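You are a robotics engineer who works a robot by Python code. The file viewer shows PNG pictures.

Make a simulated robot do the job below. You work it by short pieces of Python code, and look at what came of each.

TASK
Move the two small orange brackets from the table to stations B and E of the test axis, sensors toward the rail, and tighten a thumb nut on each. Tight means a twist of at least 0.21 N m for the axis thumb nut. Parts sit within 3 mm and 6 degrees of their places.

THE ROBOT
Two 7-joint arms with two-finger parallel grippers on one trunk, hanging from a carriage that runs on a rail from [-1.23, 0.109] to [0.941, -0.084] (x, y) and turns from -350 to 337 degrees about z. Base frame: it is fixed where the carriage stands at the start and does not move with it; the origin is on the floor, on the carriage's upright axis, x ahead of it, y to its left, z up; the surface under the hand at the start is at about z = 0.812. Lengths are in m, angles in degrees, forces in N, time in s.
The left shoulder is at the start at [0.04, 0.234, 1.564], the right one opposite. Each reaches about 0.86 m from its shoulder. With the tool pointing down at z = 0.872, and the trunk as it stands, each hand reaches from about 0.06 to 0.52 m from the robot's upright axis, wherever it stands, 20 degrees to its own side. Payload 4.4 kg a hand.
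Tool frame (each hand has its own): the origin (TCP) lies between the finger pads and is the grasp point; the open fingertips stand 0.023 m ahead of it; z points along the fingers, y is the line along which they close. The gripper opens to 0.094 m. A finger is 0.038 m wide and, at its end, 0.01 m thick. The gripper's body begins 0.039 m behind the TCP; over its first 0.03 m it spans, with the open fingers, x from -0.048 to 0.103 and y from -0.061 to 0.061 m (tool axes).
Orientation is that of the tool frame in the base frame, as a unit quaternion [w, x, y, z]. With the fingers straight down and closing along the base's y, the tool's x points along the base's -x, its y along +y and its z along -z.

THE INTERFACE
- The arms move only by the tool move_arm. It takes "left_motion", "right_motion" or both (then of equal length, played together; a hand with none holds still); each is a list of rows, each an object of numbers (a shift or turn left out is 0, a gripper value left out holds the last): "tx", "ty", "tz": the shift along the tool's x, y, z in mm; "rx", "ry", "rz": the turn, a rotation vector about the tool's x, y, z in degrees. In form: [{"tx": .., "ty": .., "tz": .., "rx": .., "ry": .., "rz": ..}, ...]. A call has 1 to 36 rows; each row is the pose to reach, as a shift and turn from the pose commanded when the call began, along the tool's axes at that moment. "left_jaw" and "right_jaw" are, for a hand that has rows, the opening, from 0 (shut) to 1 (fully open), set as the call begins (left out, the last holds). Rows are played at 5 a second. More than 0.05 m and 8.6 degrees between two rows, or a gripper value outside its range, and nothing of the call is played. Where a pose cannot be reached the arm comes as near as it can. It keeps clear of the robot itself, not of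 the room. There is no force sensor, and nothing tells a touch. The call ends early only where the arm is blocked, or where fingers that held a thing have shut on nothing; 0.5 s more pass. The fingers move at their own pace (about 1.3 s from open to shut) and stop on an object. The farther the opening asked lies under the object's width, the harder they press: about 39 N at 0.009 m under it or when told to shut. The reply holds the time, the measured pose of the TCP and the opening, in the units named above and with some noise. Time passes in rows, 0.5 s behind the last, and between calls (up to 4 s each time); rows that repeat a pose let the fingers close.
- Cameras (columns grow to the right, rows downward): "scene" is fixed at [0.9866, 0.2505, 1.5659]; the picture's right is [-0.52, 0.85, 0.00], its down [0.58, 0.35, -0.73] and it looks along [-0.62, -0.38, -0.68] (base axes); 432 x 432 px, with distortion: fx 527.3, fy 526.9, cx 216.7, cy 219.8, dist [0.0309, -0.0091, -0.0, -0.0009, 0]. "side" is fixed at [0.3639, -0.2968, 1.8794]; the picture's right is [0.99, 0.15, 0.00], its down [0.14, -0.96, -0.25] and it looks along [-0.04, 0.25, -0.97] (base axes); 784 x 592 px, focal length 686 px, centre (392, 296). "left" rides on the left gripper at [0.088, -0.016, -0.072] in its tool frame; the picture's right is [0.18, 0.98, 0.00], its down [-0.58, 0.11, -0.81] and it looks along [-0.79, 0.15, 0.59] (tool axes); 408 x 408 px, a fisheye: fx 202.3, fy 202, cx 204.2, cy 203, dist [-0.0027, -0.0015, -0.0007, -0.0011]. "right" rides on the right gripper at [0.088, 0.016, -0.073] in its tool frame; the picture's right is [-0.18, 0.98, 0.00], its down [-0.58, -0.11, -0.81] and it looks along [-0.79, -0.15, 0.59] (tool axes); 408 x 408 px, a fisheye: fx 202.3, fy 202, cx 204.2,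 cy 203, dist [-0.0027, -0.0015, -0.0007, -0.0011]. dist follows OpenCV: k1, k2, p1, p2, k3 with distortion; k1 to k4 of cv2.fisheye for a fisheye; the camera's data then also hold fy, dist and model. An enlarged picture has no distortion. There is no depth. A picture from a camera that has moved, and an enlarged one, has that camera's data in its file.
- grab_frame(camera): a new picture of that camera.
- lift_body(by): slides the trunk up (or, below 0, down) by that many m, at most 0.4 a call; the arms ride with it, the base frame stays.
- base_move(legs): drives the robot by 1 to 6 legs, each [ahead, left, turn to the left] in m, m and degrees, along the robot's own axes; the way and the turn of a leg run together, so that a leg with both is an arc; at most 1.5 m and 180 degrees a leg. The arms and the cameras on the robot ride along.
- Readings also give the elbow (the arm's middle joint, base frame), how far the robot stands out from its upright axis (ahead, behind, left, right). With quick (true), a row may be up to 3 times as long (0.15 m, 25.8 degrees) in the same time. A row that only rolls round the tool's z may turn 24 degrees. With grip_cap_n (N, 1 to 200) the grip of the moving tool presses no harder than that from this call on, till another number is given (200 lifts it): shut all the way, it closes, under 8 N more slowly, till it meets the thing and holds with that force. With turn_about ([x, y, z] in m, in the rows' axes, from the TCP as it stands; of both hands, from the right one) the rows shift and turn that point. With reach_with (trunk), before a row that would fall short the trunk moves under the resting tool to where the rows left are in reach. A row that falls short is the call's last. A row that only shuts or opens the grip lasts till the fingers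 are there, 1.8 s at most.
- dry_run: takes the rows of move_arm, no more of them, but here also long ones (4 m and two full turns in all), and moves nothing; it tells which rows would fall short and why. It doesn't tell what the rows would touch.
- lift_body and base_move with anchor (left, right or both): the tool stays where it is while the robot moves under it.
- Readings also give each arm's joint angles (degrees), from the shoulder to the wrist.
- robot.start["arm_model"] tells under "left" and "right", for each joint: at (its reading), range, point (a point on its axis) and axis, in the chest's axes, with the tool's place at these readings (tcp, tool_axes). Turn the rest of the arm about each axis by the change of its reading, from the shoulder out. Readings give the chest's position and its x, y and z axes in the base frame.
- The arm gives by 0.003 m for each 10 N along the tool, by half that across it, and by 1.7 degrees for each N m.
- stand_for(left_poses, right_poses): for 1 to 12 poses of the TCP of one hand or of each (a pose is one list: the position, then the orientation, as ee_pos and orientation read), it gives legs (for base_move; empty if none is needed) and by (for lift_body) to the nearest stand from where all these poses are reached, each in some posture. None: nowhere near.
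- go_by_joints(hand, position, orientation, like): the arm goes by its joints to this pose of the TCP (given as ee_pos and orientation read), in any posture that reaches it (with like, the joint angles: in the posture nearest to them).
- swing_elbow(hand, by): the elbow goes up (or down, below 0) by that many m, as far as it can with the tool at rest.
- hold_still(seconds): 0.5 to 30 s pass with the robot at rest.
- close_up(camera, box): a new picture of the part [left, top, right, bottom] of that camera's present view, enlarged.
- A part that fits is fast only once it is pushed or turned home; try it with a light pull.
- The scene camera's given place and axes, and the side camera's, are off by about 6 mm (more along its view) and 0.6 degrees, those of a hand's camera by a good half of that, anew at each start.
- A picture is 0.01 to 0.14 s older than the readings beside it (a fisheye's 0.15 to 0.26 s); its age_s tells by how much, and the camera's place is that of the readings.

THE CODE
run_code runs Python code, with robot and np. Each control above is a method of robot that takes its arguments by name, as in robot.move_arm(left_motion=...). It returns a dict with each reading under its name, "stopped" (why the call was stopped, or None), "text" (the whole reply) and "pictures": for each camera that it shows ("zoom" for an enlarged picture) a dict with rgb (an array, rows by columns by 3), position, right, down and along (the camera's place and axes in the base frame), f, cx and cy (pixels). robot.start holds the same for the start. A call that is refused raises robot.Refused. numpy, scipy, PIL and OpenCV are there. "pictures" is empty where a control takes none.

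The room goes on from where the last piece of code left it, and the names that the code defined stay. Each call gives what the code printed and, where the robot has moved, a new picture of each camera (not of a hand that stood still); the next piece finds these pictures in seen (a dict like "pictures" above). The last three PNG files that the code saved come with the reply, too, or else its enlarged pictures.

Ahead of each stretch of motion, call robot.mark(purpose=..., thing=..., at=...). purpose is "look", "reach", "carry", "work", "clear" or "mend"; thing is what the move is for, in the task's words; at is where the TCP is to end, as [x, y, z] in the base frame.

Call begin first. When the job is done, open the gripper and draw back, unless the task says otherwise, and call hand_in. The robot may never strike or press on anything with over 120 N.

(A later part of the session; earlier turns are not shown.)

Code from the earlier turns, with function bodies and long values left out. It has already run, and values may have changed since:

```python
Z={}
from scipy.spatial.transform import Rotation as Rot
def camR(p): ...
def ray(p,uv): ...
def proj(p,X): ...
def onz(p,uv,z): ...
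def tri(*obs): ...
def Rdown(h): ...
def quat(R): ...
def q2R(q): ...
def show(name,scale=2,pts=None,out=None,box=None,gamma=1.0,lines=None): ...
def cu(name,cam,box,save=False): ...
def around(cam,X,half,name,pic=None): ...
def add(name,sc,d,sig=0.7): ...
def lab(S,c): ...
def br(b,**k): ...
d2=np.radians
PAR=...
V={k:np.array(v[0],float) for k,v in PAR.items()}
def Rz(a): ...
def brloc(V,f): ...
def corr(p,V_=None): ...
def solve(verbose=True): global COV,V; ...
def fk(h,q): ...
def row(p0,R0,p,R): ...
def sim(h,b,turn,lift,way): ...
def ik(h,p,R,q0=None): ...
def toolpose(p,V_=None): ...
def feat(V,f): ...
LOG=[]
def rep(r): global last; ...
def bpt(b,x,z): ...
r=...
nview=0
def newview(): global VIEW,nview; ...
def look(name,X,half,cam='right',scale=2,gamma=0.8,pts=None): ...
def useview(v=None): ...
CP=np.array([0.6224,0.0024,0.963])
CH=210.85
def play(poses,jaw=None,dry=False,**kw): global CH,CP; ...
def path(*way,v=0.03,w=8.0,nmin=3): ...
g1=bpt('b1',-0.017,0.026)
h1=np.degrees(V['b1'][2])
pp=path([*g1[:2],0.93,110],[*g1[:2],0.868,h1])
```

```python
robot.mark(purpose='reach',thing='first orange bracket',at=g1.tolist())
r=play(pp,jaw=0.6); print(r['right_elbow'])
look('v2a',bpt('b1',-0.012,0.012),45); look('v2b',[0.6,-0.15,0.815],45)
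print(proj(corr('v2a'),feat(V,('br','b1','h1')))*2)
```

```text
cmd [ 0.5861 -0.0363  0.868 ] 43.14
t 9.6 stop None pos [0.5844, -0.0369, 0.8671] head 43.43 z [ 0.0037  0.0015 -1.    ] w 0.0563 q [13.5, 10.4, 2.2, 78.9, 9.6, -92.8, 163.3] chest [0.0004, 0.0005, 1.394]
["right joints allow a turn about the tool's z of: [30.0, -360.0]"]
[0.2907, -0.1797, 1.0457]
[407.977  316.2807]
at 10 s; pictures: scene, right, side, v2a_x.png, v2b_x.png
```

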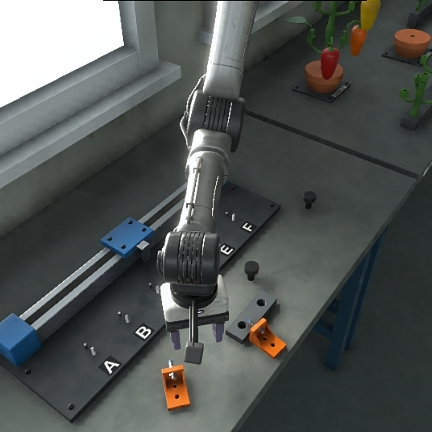

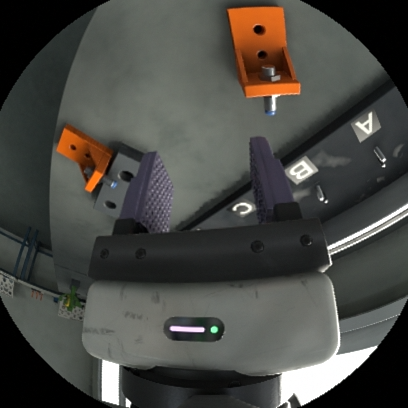

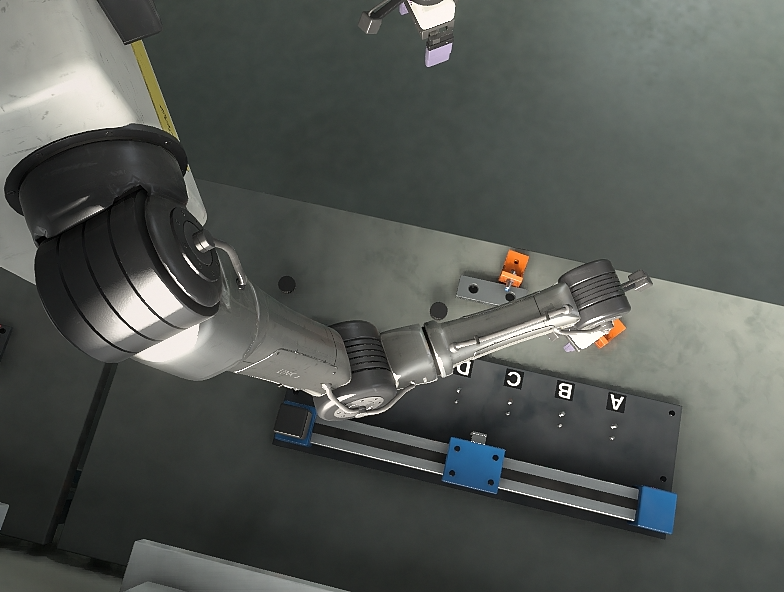

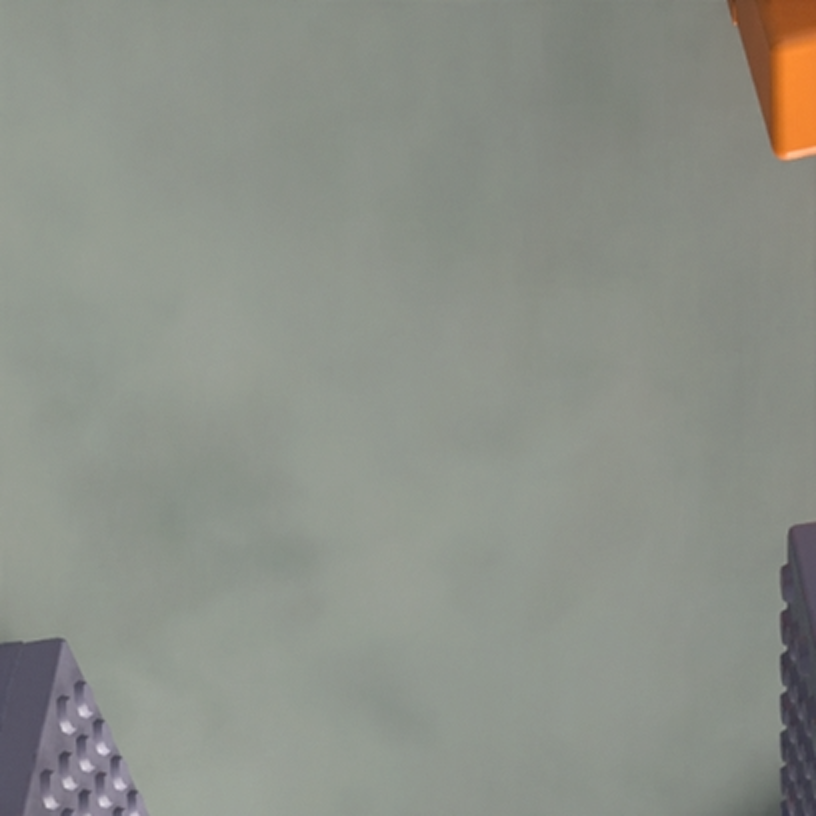

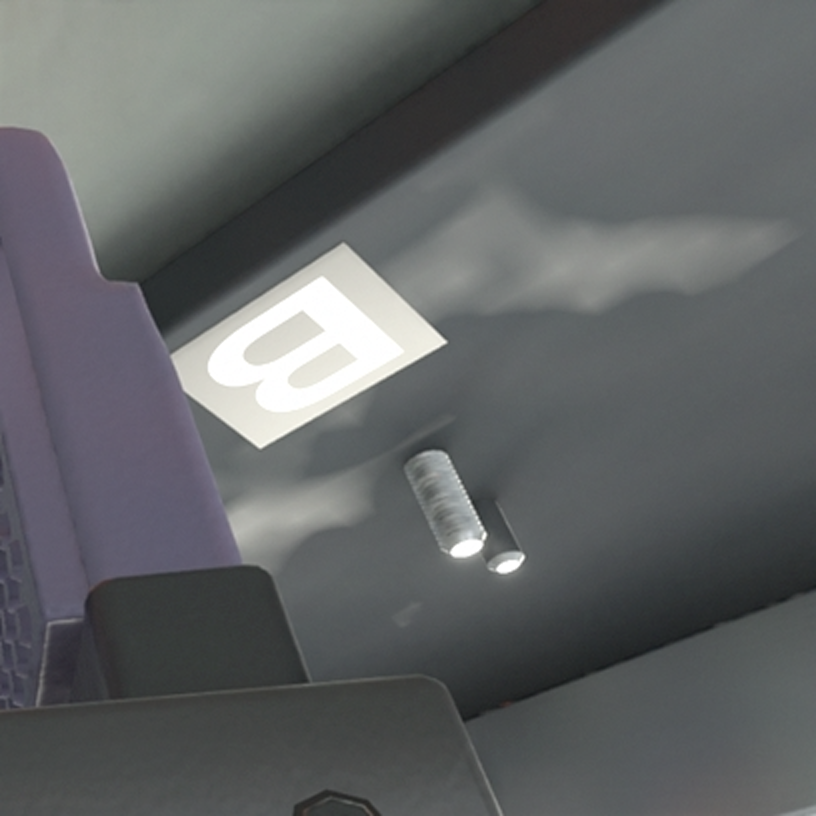

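```python
p=dict(seen['scene']); p['cam']='scene'
X=onz(corr(p),(176,397),0.8075); print(X)
look('v2a',X+[-0.009,-0.008,0.005],58); look('v2c',X+[-0.009,-0.008,0.005],36,cam='scene'); look('v2d',bpt('b2',-0.012,0.012),40)
```

```text
[ 0.6746 -0.0177  0.8075]
at 10 s; pictures: v2a_x.png, v2c_x.png, v2d_x.png
```

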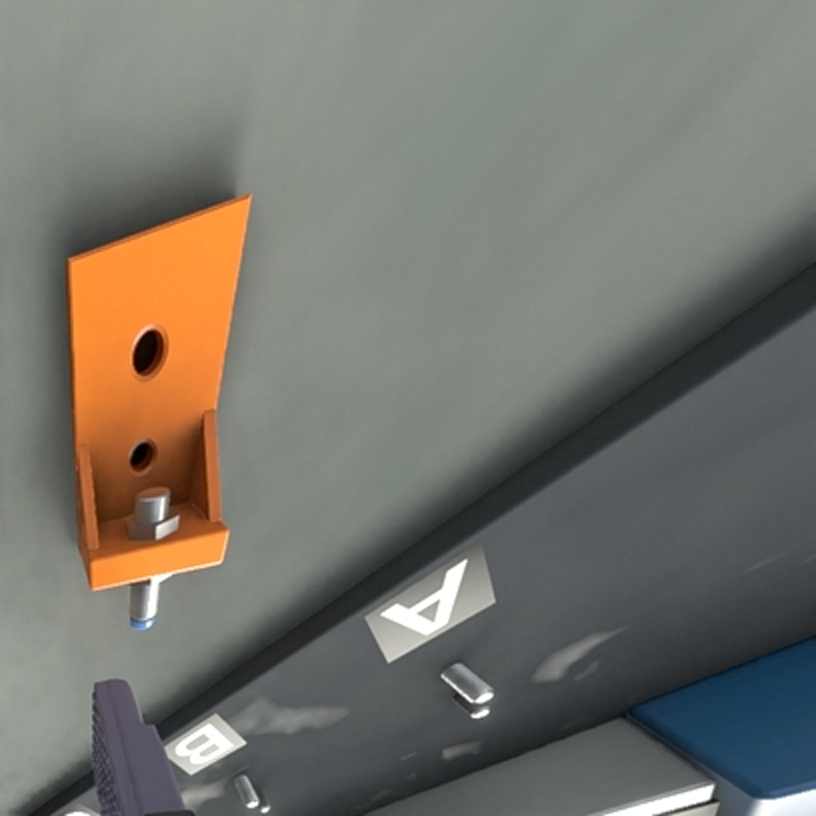

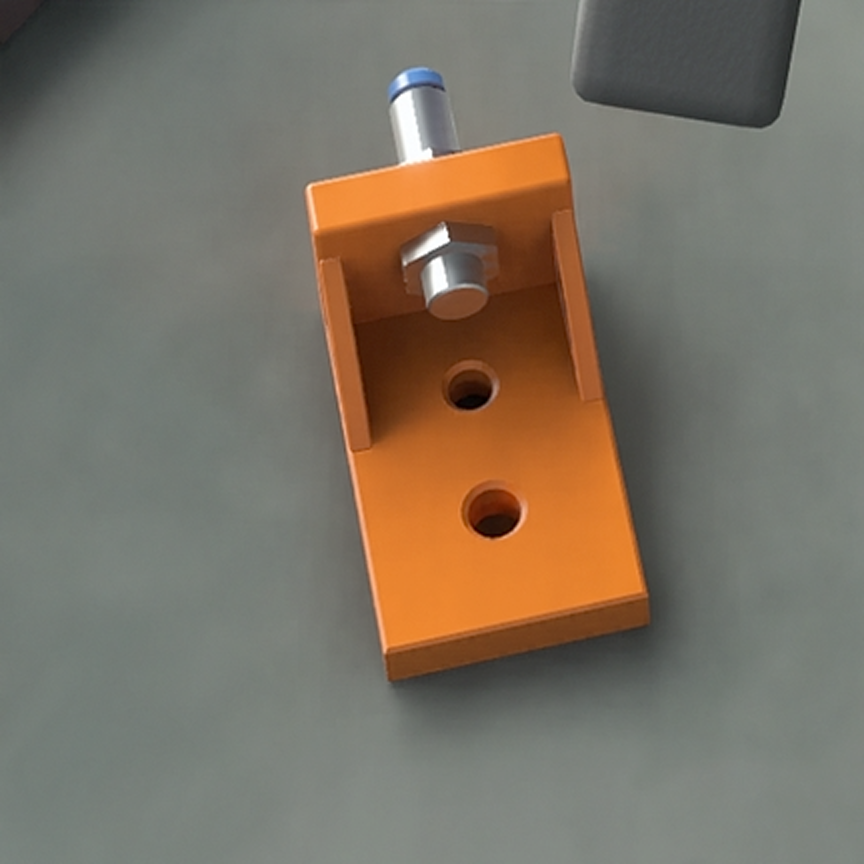

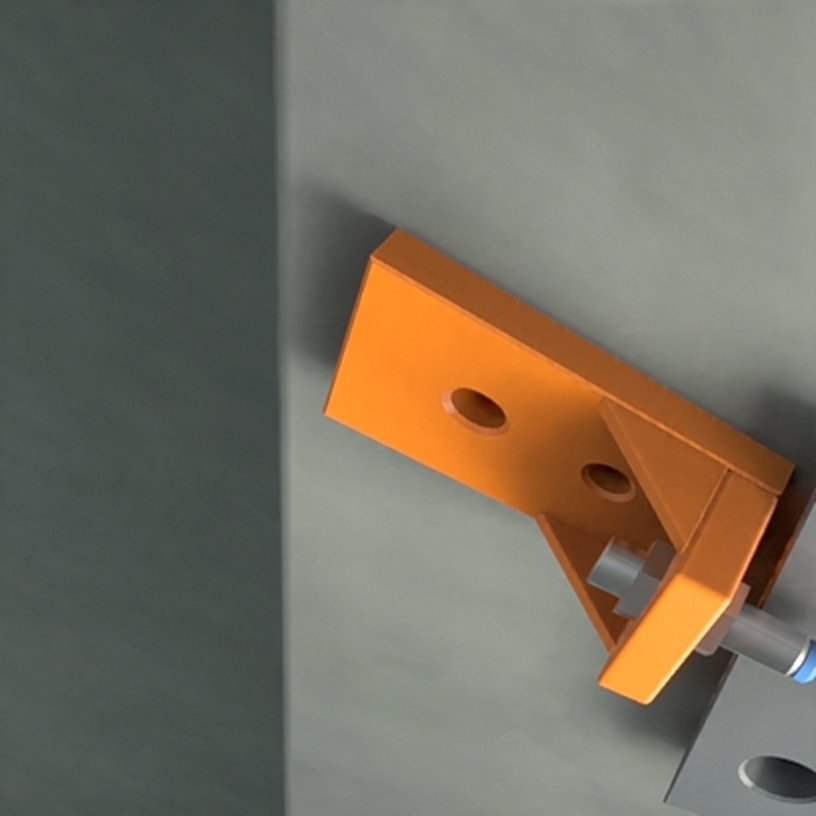

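```python
useview(); PAR['b1n']=([0.6746,-0.0177,d2(50)],[1,1,1])
add('v2a',2,{**br('b1n',rtm=(252,195),rtp=(68,260),h1=(150,351),h2=(143,455),wbm=(231,527),wfm=(222,564),wbp=(88,558),wfp=(91,591)),**lab('A',[(364,617),(482,546),(496,601),(389,663)]),('stud','A'):(484,696)})
add('v2b',2,{**lab('B',[None,(343,242),(448,342),(260,449)]),('stud','B'):(466,548),('pin','B'):(508,566)})
add('v2c',2,br('b1n',rtp=(649,594),rtm=(385,649),rbp=(649,625),rbm=(389,683),h1=(495,510),h2=(470,384),wfm=(306,185),wfp=(562,133),wbm=(314,233),wbp=(571,180)))
add('v2d',2,br('b2',rtm=(371,257),rbm=(398,228),rtp=(323,414),h1=(476,410),h2=(608,481),fbm=(796,464),wbm=(681,571),wfm=(730,596),wbp=(597,684),wfp=(648,706)),1)
solve(); print(toolpose('v2a'),toolpose('v2a',{'x':0})[0])
g1=bpt('b1n',-0.017,0.026); h1=np.degrees(V['b1n'][2]); print(g1,h1)
pp=path([*g1[:2],0.872,h1],[*g1[:2],0.872,h1],[*g1[:2],0.862,h1],v=0.02); print(len(pp),play(pp+[[*g1,h1]],dry=True))
Rb=Rz(d2(30.87)); print(ik('right',Rb.T@(g1-[0,0,1.394]),Rb.T@Rdown(h1),last['right_joint angles']))
```

```text
c2:0.78 c3:0.96 c4:0.80 c5:0.77 cb1:0.52 cb2:0.97 cf:0.43 lB:0.81 lD:0.78 lb1:0.70 lb2:1.31 rB:0.39 rb1:0.98 rf1:1.20 rf2:0.42 s2:0.58 s3:0.65 s4:0.46 sb:0.94 v1a:0.53 v1b:0.47 v1c:0.60 v2a:1.14 v2b:0.57 v2c:0.85 v2d:0.88 
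plate [ 602.95 -169.11  811.66  -85.29] +- [0.46 0.49 0.61 1.71]
ztab [799.72] +- [0.64]
pl [79.91 18.03 16.34 11.43 13.89 37.05] +- [0.12 0.09 0.18 0.19 0.03 0.1 ]
bd [16.87 15.85 37.78  7.59 31.21  7.36] +- [0.04 0.08 0.1  0.14 0.15 0.06]
b1 [597.8  -25.62 753.1 ] +- [0.5  0.51 2.06]
b2 [ 511.83   66.44 1353.84] +- [0.59 0.57 2.22]
n1 [396.57 -39.38] +- [0.62 0.61]
n2 [153.11 -30.83] +- [0.89 0.89]
nh [34.09] +- [0.47]
scene [-0.63  4.62 -1.5   3.86 -5.46 -0.43] +- [1.46 1.03 1.33 0.96 1.65 1.31]
side [ 4.75  0.99  3.6   3.41 -7.35  2.79] +- [1.72 2.02 1.51 1.79 1.56 1.67]
left [ 1.89  2.93  3.36  2.16 -2.64  2.85] +- [1.   0.94 1.08 2.07 2.33 2.28]
right [-1.99  0.51 -3.42 -2.08 -0.43 -6.51] +- [0.25 0.41 0.53 1.61 1.74 1.36]
left0 [ 0.09  0.13  0.05  0.34 -0.41  0.44] +- [0.49 0.5  0.5  1.64 1.66 1.66]
right0 [-0.    0.06 -0.11 -0.89  1.14  0.39] +- [0.45 0.45 0.44 1.44 1.27 1.31]
fin [ 18.61  47.65  23.02 -28.61] +- [0.19 0.2  0.37 0.48]
right1 [-0.58 -0.91 -0.89  0.64 -0.12 -0.98] +- [0.53 0.52 0.57 1.72 1.39 1.51]
right2 [-0.25 -0.4  -0.75  1.68 -2.4  -1.9 ] +- [0.49 0.5  0.58 1.76 1.47 1.44]
b1n [672.02 -17.59 780.7 ] +- [0.53 0.55 2.58]
(array([ 0.5847, -0.0379,  0.8669]), array([[ 0.7266,  0.6871,  0.0029],
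       [ 0.6871, -0.7266,  0.0038],
       [ 0.0047, -0.0008, -1.    ]])) [ 0.5842 -0.0389  0.867 ]
[ 0.6599 -0.0296  0.8257] 44.73053557448854
6 every row is in reach
(array([ 31.4131,   1.6291,  26.5251,  47.6942, -12.4993, -77.2117, 145.1512]), np.float64(0.00026356237029328096))
at 10 s; pictures: scene, side
```

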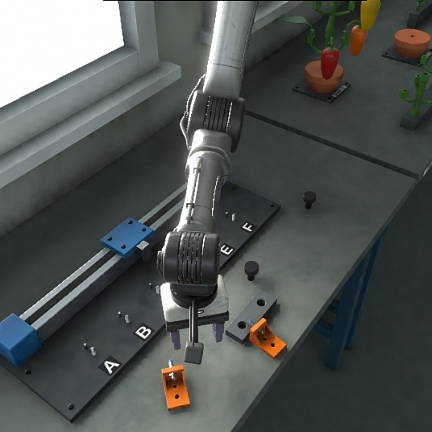

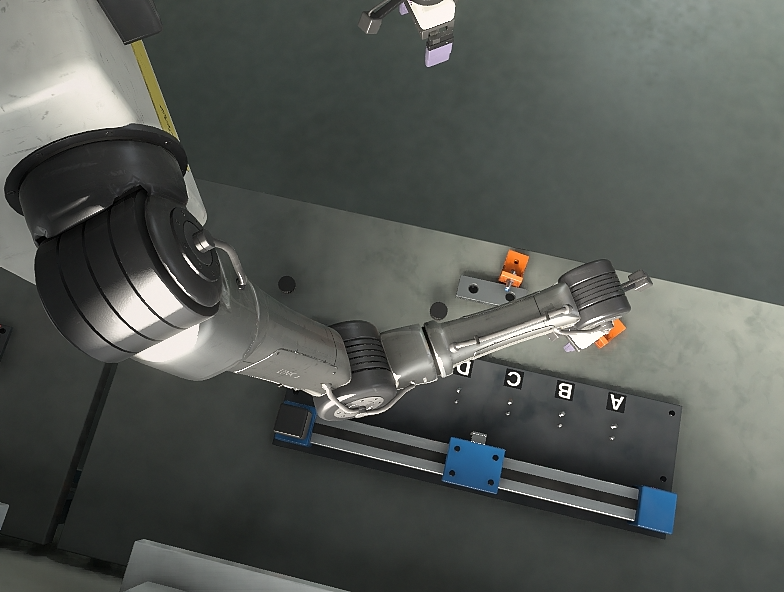

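```python
CP=CP+[-0.001,-0.001,-0.0005]
pp=path([*g1[:2],0.872,h1],[*g1[:2],0.872,h1],[*g1[:2],0.860,h1],v=0.02)
robot.mark(purpose='reach',thing='first orange bracket',at=g1.tolist())
r=play(pp)
BF=['rtp','rtm','rbp','rbm','h1','h2','wfp','wfm','wbp','wbm']
look('v3a',bpt('b1n',-0.012,0.012),50,pts=[feat(V,('br','b1n',f)) for f in BF]); print(toolpose('v3a'))
```

```text
cmd [ 0.6599 -0.0296  0.86  ] 44.73
t 11.1 stop None pos [0.6613, -0.0298, 0.86] head 44.67 z [-0.0045  0.0003 -1.    ] w 0.0563 q [27.5, 10.5, 5.1, 56.3, 7.1, -85.1, 156.2] chest [0.0004, 0.0006, 1.3943]
["right joints allow a turn about the tool's z of: [40.0, -360.0]"]
(array([ 0.661 , -0.0294,  0.8597]), array([[ 0.7113,  0.7029, -0.0039],
       [ 0.7029, -0.7113,  0.0023],
       [-0.0011, -0.0044, -1.    ]]))
at 11 s; pictures: scene, right, side, v3a_x.png
```

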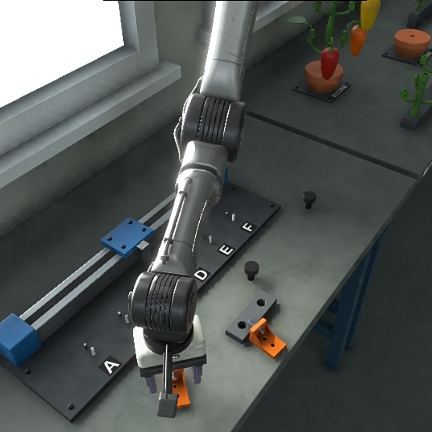

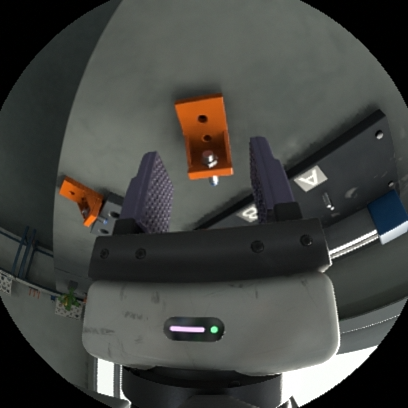

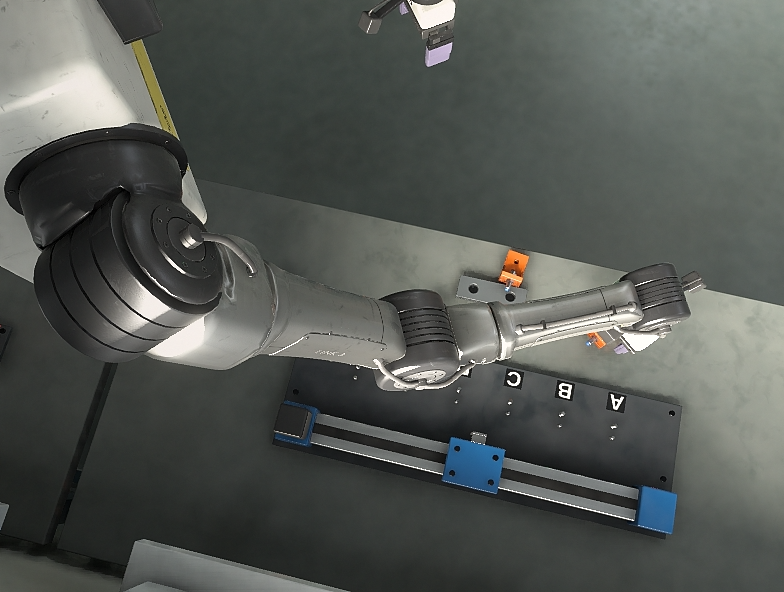

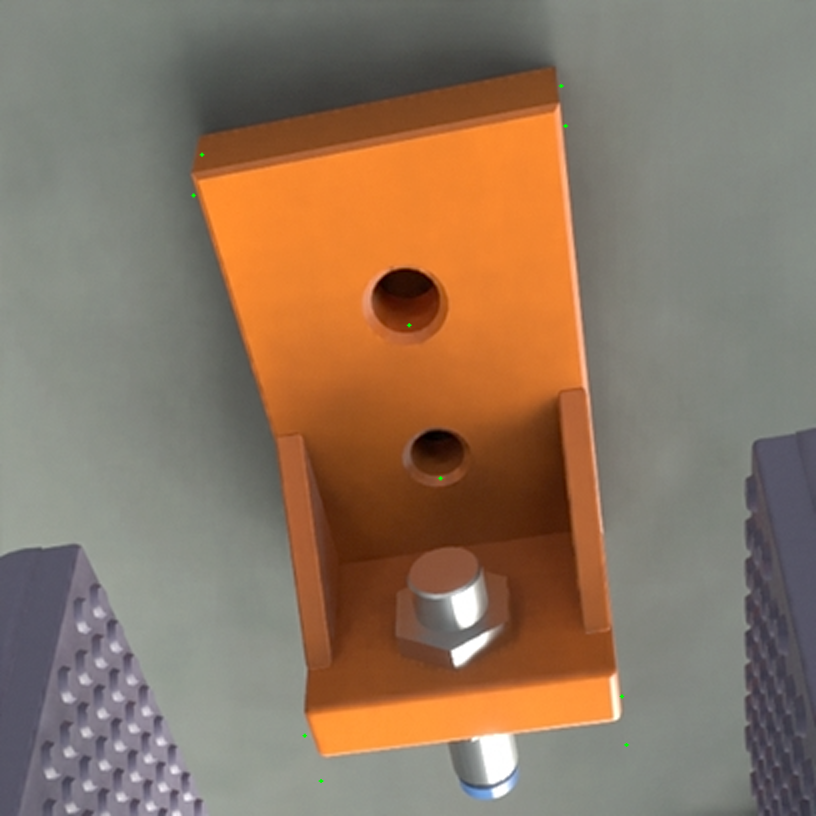

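```python
look('v3b',bpt('b1n',-0.012,0.012),50,pts=[feat(V,('br','b1n',f)) for f in BF]); print(toolpose('v3b'),Z['v3b']['age_s'],Z['v3a']['age_s'])
print(seen['right']['position'],Z['v3b']['position'],Z['v3a']['position'],last['pictures'].keys())
```

```text
(array([ 0.661 , -0.0294,  0.8597]), array([[ 0.7113,  0.7029, -0.0039],
       [ 0.7029, -0.7113,  0.0023],
       [-0.0011, -0.0044, -1.    ]])) 0.175 0.175
[0.7354 0.0206 0.9323] [0.7354 0.0206 0.9323] [0.7354 0.0206 0.9323] dict_keys([])
at 11 s; pictures: v3b_x.png
```

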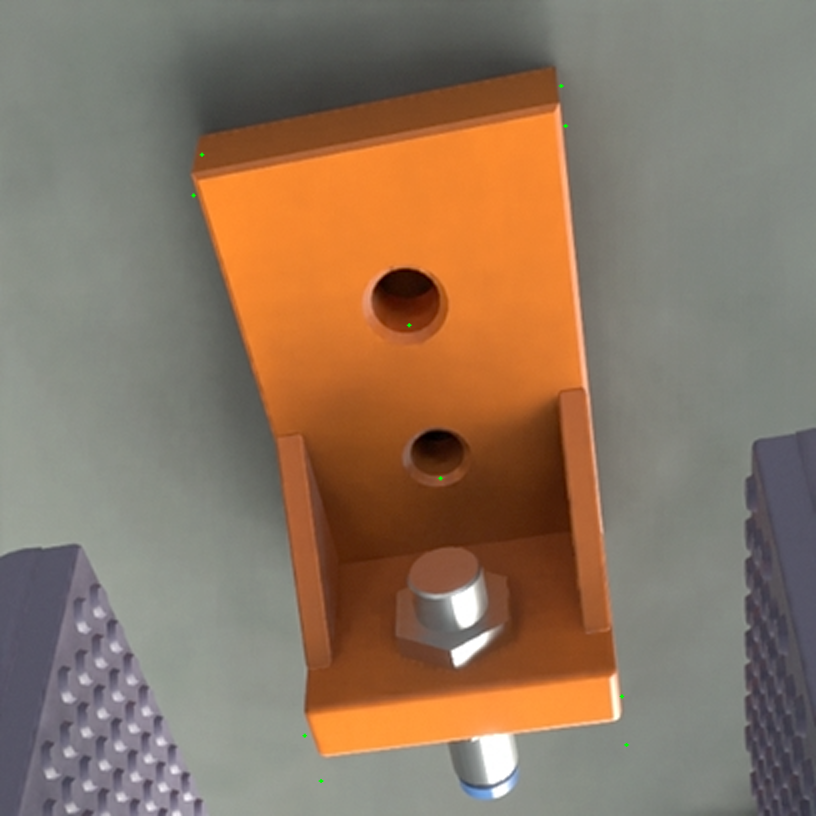

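```python
def useview(v=None): PAR[v or VIEW]=([0]*6,[.0009]*3+[d2(.15)]*3)
for v in ('right0','right1','right2',VIEW): useview(v)
add('v3a',2,br('b1n',rtm=(560,104),rbm=(555,66),rtp=(192,175),rbp=(199,137),h1=(405,304),h2=(437,456),wbm=(617,673),wfm=(621,719),wbp=(305,712),wfp=(320,757)),1)
solve(); tp,Rt=toolpose('v3a'); print(tp,Rt); print('bracket in tool',Rt.T@(bpt('b1n',-0.017,0.026)-tp)*1000)
g1=bpt('b1n',-0.017,0.026); h1=np.degrees(V['b1n'][2])
r=play(path([*g1,h1],v=0.018))
r=play([[*g1,h1]],jaw=0.0)
look('v4a',bpt('b1n',-0.010,0.010),62,pts=[feat(V,('br','b1n',f)) for f in BF]); print(toolpose('v4a'))
```

```text
c2:0.78 c3:0.95 c4:0.80 c5:0.77 cb1:0.54 cb2:0.97 cf:0.44 lB:0.81 lD:0.78 lb1:0.68 lb2:1.30 rB:0.40 rb1:0.98 rf1:1.12 rf2:0.45 s2:0.58 s3:0.65 s4:0.45 sb:0.94 v1a:0.52 v1b:0.47 v1c:0.60 v2a:1.14 v2b:0.57 v2c:0.87 v2d:0.87 v3a:0.43 
plate [ 602.87 -169.09  811.12  -84.99] +- [0.56 0.55 0.66 1.87]
ztab [799.22] +- [0.69]
pl [79.96 18.03 16.34 11.43 13.9  37.08] +- [0.14 0.09 0.19 0.2  0.03 0.11]
bd [16.88 15.85 37.8   7.56 31.18  7.35] +- [0.04 0.08 0.1  0.13 0.15 0.06]
b1 [597.68 -25.49 753.43] +- [0.55 0.54 2.2 ]
b2 [ 511.63   66.6  1354.09] +- [0.62 0.61 2.35]
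n1 [396.32 -39.33] +- [0.69 0.68]
n2 [152.71 -30.85] +- [1.   1.01]
nh [34.07] +- [0.47]
scene [-0.28  4.76 -1.66  3.79 -5.7  -0.64] +- [1.47 1.08 1.5  0.97 1.72 1.43]
side [ 4.53  1.17  3.45  3.52 -7.4   2.49] +- [1.77 2.04 1.77 1.79 1.57 1.82]
left [ 2.1   2.53  3.3   2.11 -2.41  2.73] +- [1.04 0.97 1.13 2.08 2.38 2.32]
right [-1.99  0.56 -3.53 -2.62 -0.35 -6.  ] +- [0.27 0.42 0.55 1.8  1.91 1.49]
left0 [ 0.1   0.12  0.05  0.33 -0.38  0.43] +- [0.49 0.49 0.5  1.64 1.66 1.66]
right0 [-0.2  -0.31  0.05 -0.49  1.47 -0.27] +- [0.72 0.7  0.65 1.86 1.6  1.69]
fin [ 18.6   47.67  22.94 -28.74] +- [0.2  0.21 0.38 0.49]
right1 [-0.54 -1.42 -0.79  0.46  0.31 -1.31] +- [0.59 0.62 0.66 2.04 1.64 1.76]
right2 [-0.39 -0.82 -0.4   2.24 -2.42 -2.7 ] +- [0.54 0.58 0.59 2.08 1.69 1.57]
b1n [671.94 -17.44 781.52] +- [0.57 0.57 2.48]
right3 [ 0.12  1.93 -1.33 -1.9  -0.16  1.32] +- [0.58 0.66 0.63 2.61 2.34 2.13]
[ 0.6609 -0.0296  0.8622] [[ 0.7119  0.7023 -0.0049]
 [ 0.7023 -0.7119  0.0005]
 [-0.0032 -0.0038 -1.    ]]
bracket in tool [-0.4495 -0.7374 36.9651]
cmd [ 0.6599 -0.0294  0.8252] 44.78
t 12.4 stop None pos [0.6624, -0.0289, 0.8267] head 44.67 z [-0.0026  0.0011 -1.    ] w 0.0563 q [29.3, 10.1, 5.1, 47.4, 6.5, -77.8, 155.5] chest [0.0005, 0.0005, 1.3943]
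["right joints allow a turn about the tool's z of: [30.0, -350.0]"]
cmd [ 0.6599 -0.0294  0.8252] 44.78
t 13.3 stop None pos [0.6609, -0.0295, 0.8264] head 44.77 z [-0.0026  0.0011 -1.    ] w 0.0336 q [29.3, 10.1, 5.1, 47.4, 6.5, -77.8, 155.2] chest [0.0004, 0.0005, 1.3943]
["right joints allow a turn about the tool's z of: [30.0, -350.0]"]
(array([ 0.6618, -0.0294,  0.8249]), array([[ 0.7073,  0.7069, -0.0013],
       [ 0.7069, -0.7073,  0.0028],
       [ 0.001 , -0.0029, -1.    ]]))
at 13 s; pictures: scene, right, side, v4a_x.png
```

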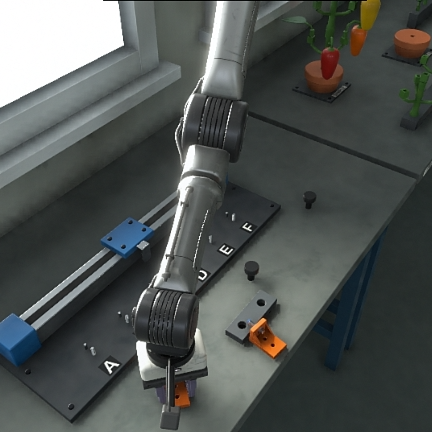

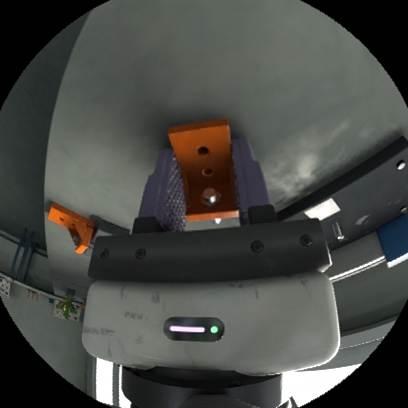

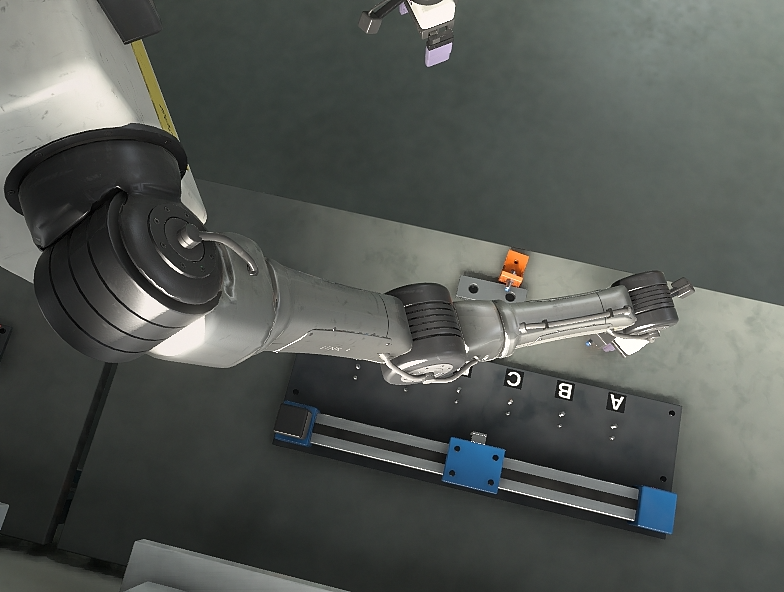

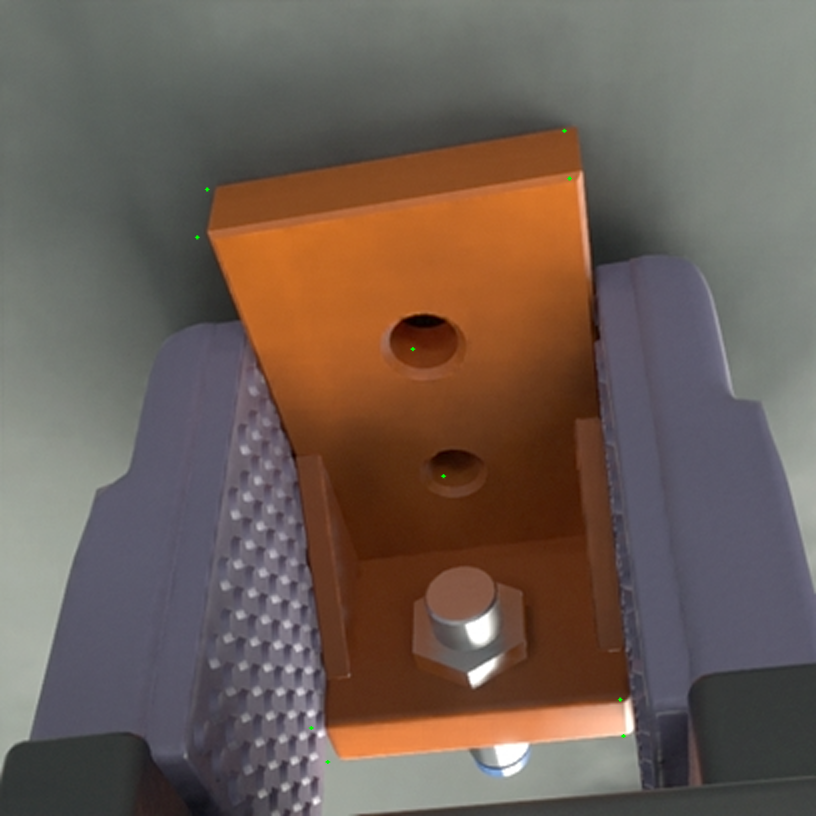

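```python
CP=CP+[0.0008,0,0.0005]
def st(S,x,z): return feat(V,('studb',S))+Rz(V['plate'][3]+np.pi/2)@[x,0,z]
hS=90+np.degrees(V['plate'][3]); tB=st('B',-0.017,0.0265)
pp=path([*CP[:2],0.90,CH],[*CP[:2],0.89,CH],[*tB[:2],0.89,hS],[*tB[:2],0.885,hS],[*tB[:2],tB[2]+0.022,hS],v=0.022,w=6)
print(np.array(pp)); print(play(pp,dry=True))
robot.mark(purpose='carry',thing='first orange bracket to station B',at=tB.tolist())
r=play(pp)
LF=lambda S:[feat(V,('lab',S,a,b)) for a in(-1,1) for b in(-1,1)]+[feat(V,('stud',S)),feat(V,('pin',S))]
look('v5a',st('B',0.008,0.02),75,pts=LF('B')); look('v5b',st('A',0.02,0.0),50,pts=LF('A')); look('v5c',st('C',0.02,0.0),50,pts=LF('C'))
```

```text
[[ 0.6607 -0.0294  0.8343 44.7837]
 [ 0.6604 -0.0302  0.8516 44.9895]
 [ 0.6577 -0.0372  0.8715 46.7784]
 [ 0.6513 -0.0542  0.8824 51.1754]
 [ 0.6438 -0.074   0.8864 56.2698]
 [ 0.6362 -0.0941  0.8877 61.4518]
 [ 0.6286 -0.1143  0.8877 66.6449]
 [ 0.621  -0.1344  0.8866 71.8315]
 [ 0.6134 -0.1544  0.8843 76.9941]
 [ 0.606  -0.174   0.8794 82.0414]
 [ 0.6017 -0.1854  0.8682 84.9705]
 [ 0.6014 -0.186   0.8596 85.1305]]
every row is in reach
cmd [ 0.6014 -0.186   0.8596] 85.13
t 16.2 stop None pos [0.6008, -0.1864, 0.8594] head 85.38 z [-0.0015 -0.0014 -1.    ] w 0.0336 q [5.3, 26.3, 4.9, 79.3, 25.5, -87.8, 116.5] chest [0.0004, 0.0005, 1.3937]
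["right joints allow a turn about the tool's z of: [130.0, -320.0]"]
at 16 s; pictures: scene, right, side, v5a_x.png, v5b_x.png, v5c_x.png
```

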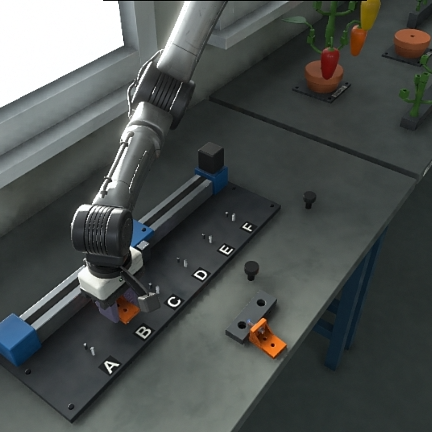

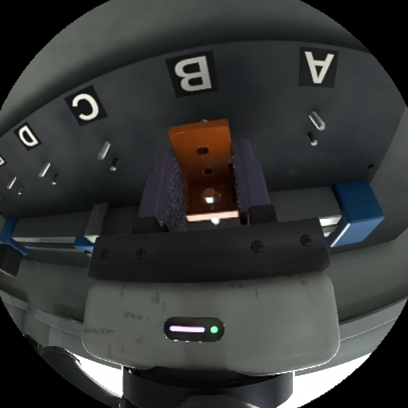

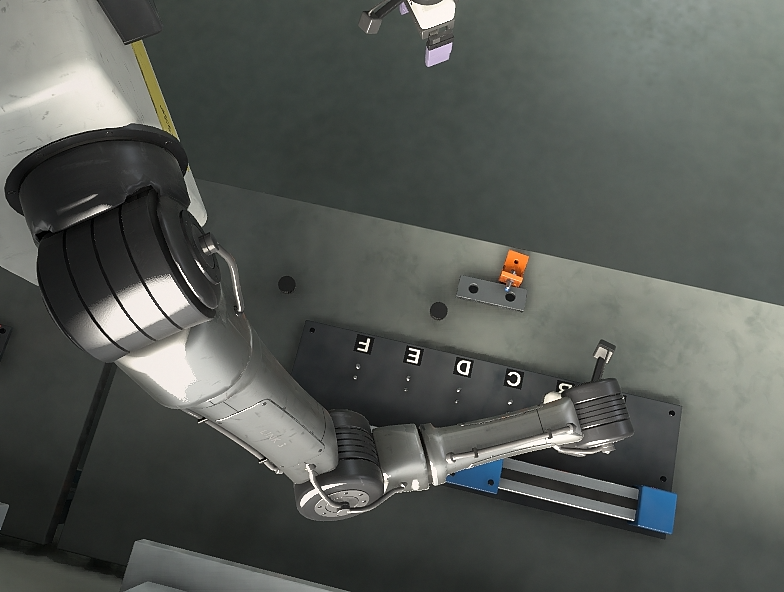

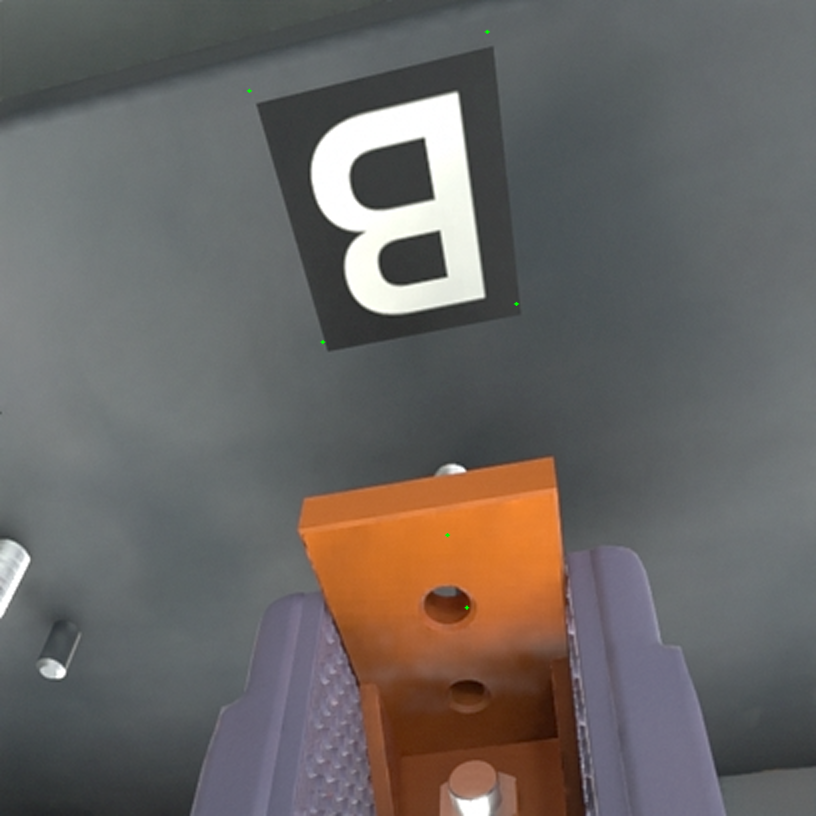

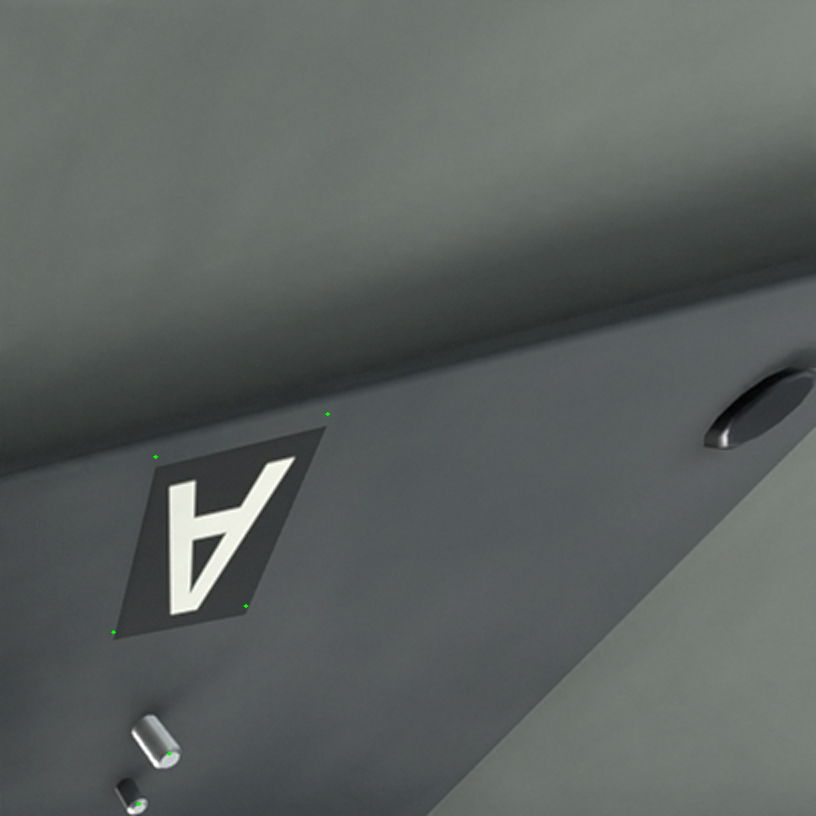

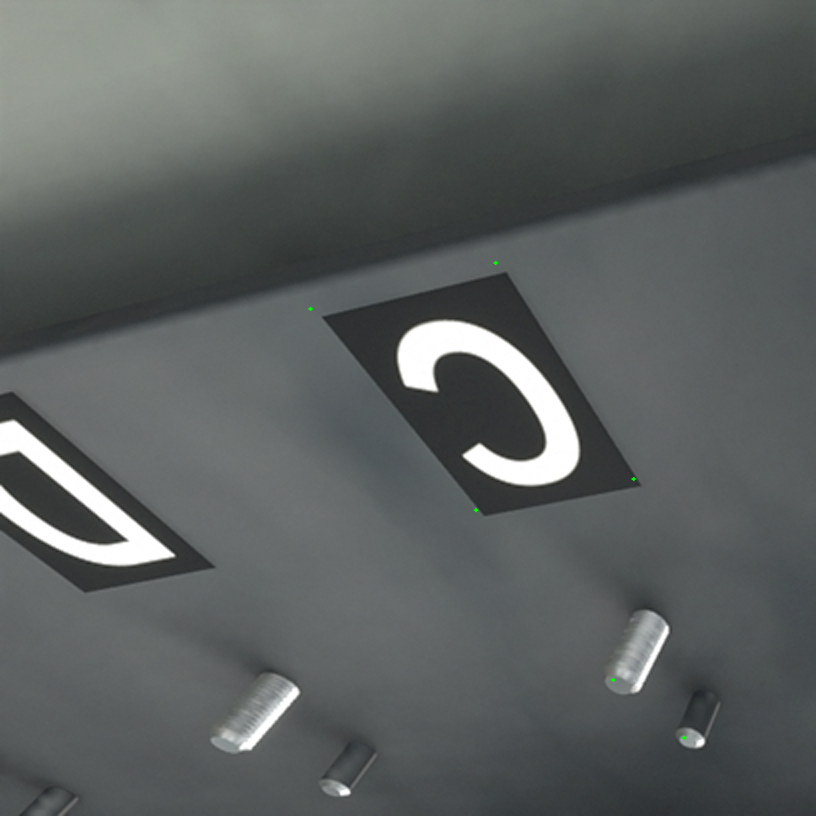

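```python
look('v5d',st('B',-0.010,0.032),62); look('v5e',st('B',0.0,0.02),36,cam='scene',pts=LF('B'))
```

```text
at 16 s; pictures: v5d_x.png, v5e_x.png
```

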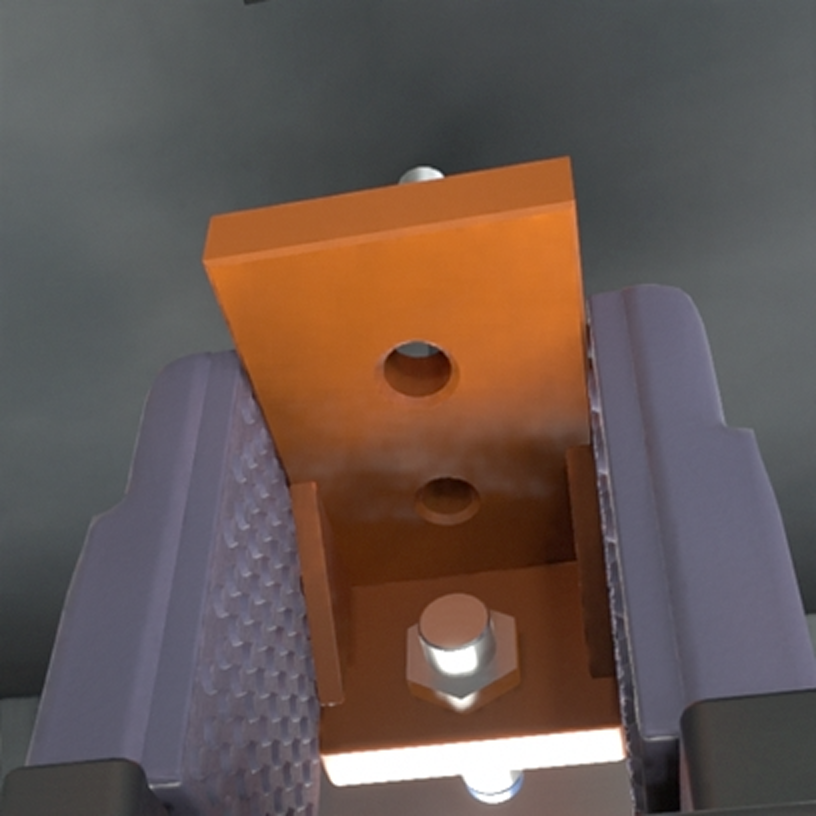

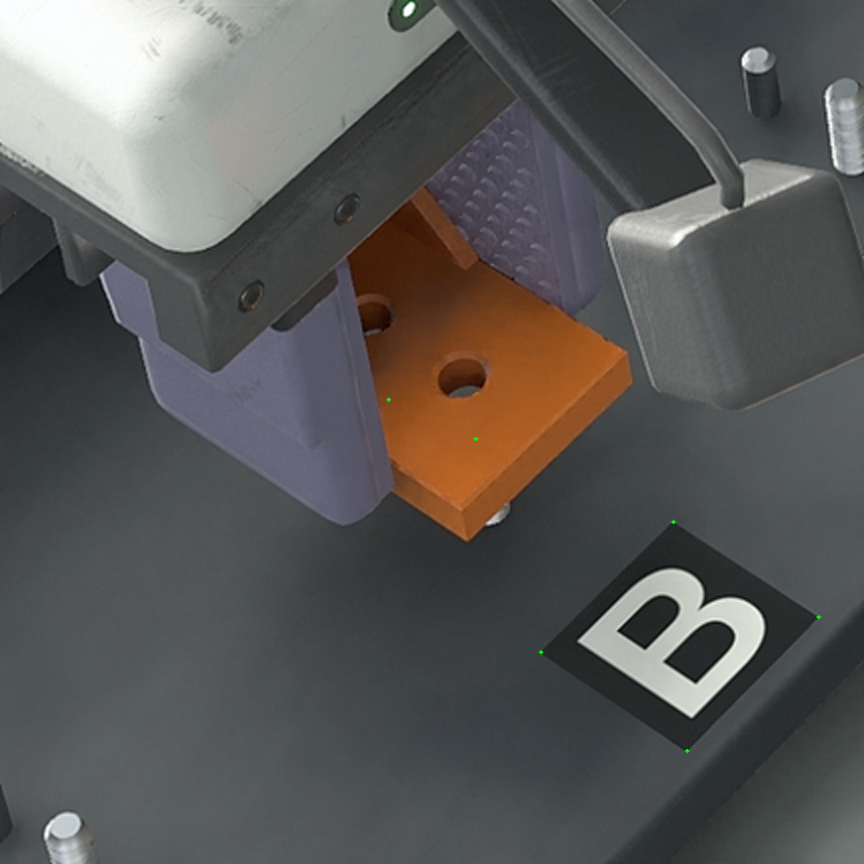

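```python
useview()
_feat2=feat
FL=np.diag([1,-1,-1.])
def heldpose(V,key,pic):
    tp,Rt=toolpose(pic,V); return tp+Rt@V[key][:3], Rt@FL@Rot.from_rotvec(V[key][3:]).as_matrix()
def feat(V,f):
    if f[0]=='hb':
        o,R=heldpose(V,f[1],f[2]); return o+R@brloc(V,f[3])
    return _feat2(V,f)
def hb(key,pic,**k): return {('hb',key,pic,f):uv for f,uv in k.items()}
PAR['hb1']=([0.017,0,0.027,0,0,0],[.003,.0003,.003,d2(.3),d2(1),d2(.3)])
add('v5a',2,{**lab('B',[(257,104),(493,46),(521,315),(327,351)]),('pin','C'):(52,671)})
add('v5b',2,{**lab('A',[(157,467),(326,426),(247,614),(114,639)]),('stud','A'):(169,760),('pin','A'):(138,808)})
add('v5c',2,{**lab('C',[(321,317),(506,272),(642,486),(485,516)]),**lab('D',[None,(13,392),(216,567),(86,592)]),('stud','C'):(620,686),('pin','C'):(691,741),('stud','D'):(225,745),('pin','D'):(334,791)})
add('v5d',2,hb('hb1','v5d',rtm=(576,201),rbm=(569,155),rtp=(202,262),rbp=(210,216),h1=(418,373),h2=(448,501),wbm=(621,729),wfm=(624,760),wbp=(321,756),wfp=(334,786)),1)
add('v5e',2,hb('hb1','v5d',rtp=(628,351),rbp=(632,381),rtm=(464,510),rbm=(469,542),h1=(463,375)))
solve()
def offs(key,pic,S):
    o,R=heldpose(V,key,pic); s=feat(V,('studb',S)); dh=np.degrees(np.arctan2(R[1,0],R[0,0])-V['plate'][3])-90
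    print('hole - stud base (mm)',(o-s)*1000,'pin hole',(o+R@[-V['pl'][1],0,0]-feat(V,('pinb',S)))*1000,'dyaw',dh,'up',R[:,2]); return o-s,dh
d,dh=offs('hb1','v5d','B'); print(toolpose('v5d'),CP)
```

```text
c2:0.84 c3:0.88 c4:0.72 c5:0.77 cb1:0.57 cb2:0.96 cf:0.48 lB:0.81 lD:0.80 lb1:0.67 lb2:1.26 rB:0.41 rb1:0.97 rf1:1.19 rf2:0.44 s2:0.59 s3:0.65 s4:0.41 sb:0.94 v1a:0.55 v1b:0.48 v1c:0.61 v2a:1.17 v2b:0.53 v2c:0.90 v2d:0.88 v3a:0.41 v5a:0.58 v5b:0.46 v5c:0.56 v5d:1.15 v5e:0.77 
plate [ 602.87 -169.37  811.05  -85.24] +- [0.48 0.5  0.62 1.78]
ztab [799.24] +- [0.65]
pl [79.97 18.07 16.49 11.33 13.91 37.1 ] +- [0.13 0.08 0.15 0.16 0.03 0.1 ]
bd [16.88 15.86 37.82  7.49 31.19  7.33] +- [0.04 0.07 0.1  0.11 0.14 0.06]
b1 [597.72 -25.75 753.03] +- [0.49 0.5  2.13]
b2 [ 511.67   66.4  1353.8 ] +- [0.58 0.58 2.28]
n1 [396.31 -39.54] +- [0.64 0.64]
n2 [152.69 -30.99] +- [0.97 0.96]
nh [33.96] +- [0.46]
scene [-0.24  4.15 -1.84  3.28 -5.89 -0.16] +- [1.43 1.04 1.48 0.94 1.65 1.38]
side [ 4.43  1.77  3.26  3.9  -7.34  2.71] +- [1.74 1.99 1.74 1.75 1.56 1.74]
left [ 1.83  2.51  3.22  1.87 -2.49  3.03] +- [1.03 0.95 1.12 2.07 2.35 2.3 ]
right [-1.93  0.43 -3.62 -3.34 -0.83 -6.62] +- [0.24 0.41 0.52 1.68 1.73 1.37]
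left0 [ 0.09  0.12  0.05  0.3  -0.39  0.47] +- [0.49 0.49 0.5  1.64 1.66 1.66]
right0 [-0.36 -0.13 -0.17 -0.17  1.34  0.1 ] +- [0.71 0.67 0.61 1.79 1.48 1.63]
fin [ 18.64  47.71  22.95 -28.7 ] +- [0.19 0.2  0.37 0.48]
right1 [-0.76 -1.45 -0.81  0.66  0.42 -0.77] +- [0.58 0.58 0.63 2.03 1.53 1.68]
right2 [-0.15 -0.66 -0.23  2.78 -2.35 -2.12] +- [0.49 0.53 0.51 2.04 1.54 1.44]
b1n [671.99 -17.73 781.3 ] +- [0.51 0.53 2.43]
right3 [ 0.37  2.05 -1.25 -2.02  0.02  1.81] +- [0.55 0.63 0.57 2.63 2.34 2.14]
right6 [-0.22 -0.82 -0.62 -0.94 -0.74 -3.11] +- [0.49 0.5  0.53 2.12 1.42 1.41]
hb1 [16.18  0.04 25.31  0.16  5.3   0.03] +- [0.39 0.14 0.56 4.07 6.91 3.19]
hole - stud base (mm) [-0.6561 -0.7781 22.8451] pin hole [-0.5928 -0.7829 22.9835] dyaw 0.20126532294464994 up [0.0023 0.0075 1.    ]
(array([ 0.6009, -0.1862,  0.8592]), array([[ 0.0817,  0.9967, -0.0017],
       [ 0.9967, -0.0817, -0.0022],
       [-0.0024, -0.0015, -1.    ]])) [ 0.6014 -0.186   0.8596]
at 16 s; pictures: none, as the robot has not moved
```

```python
T=CP-d; H=CH-dh; seatB=T.copy()
robot.mark(purpose='carry',thing='first orange bracket to station B',at=T.tolist())
r=play([[*T[:2],T[2]+z,H] for z in (0.021,0.0185,0.016,0.0135,0.011,0.008)])
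look('v6a',st('B',0.008,0.012),75,pts=LF('B')); look('v6e',st('B',0.0,0.012),36,cam='scene')
```

```text
cmd [ 0.6021 -0.1852  0.8448] 84.93
t 18.2 stop None pos [0.6018, -0.1855, 0.8438] head 85.38 z [-0.0028  0.0001 -1.    ] w 0.0336 q [6.1, 25.6, 4.5, 75.9, 24.9, -85.3, 115.6] chest [0.0003, 0.0007, 1.3937]
["right joints allow a turn about the tool's z of: [120.0, -320.0]"]
at 18 s; pictures: scene, right, side, v6a_x.png, v6e_x.png
```

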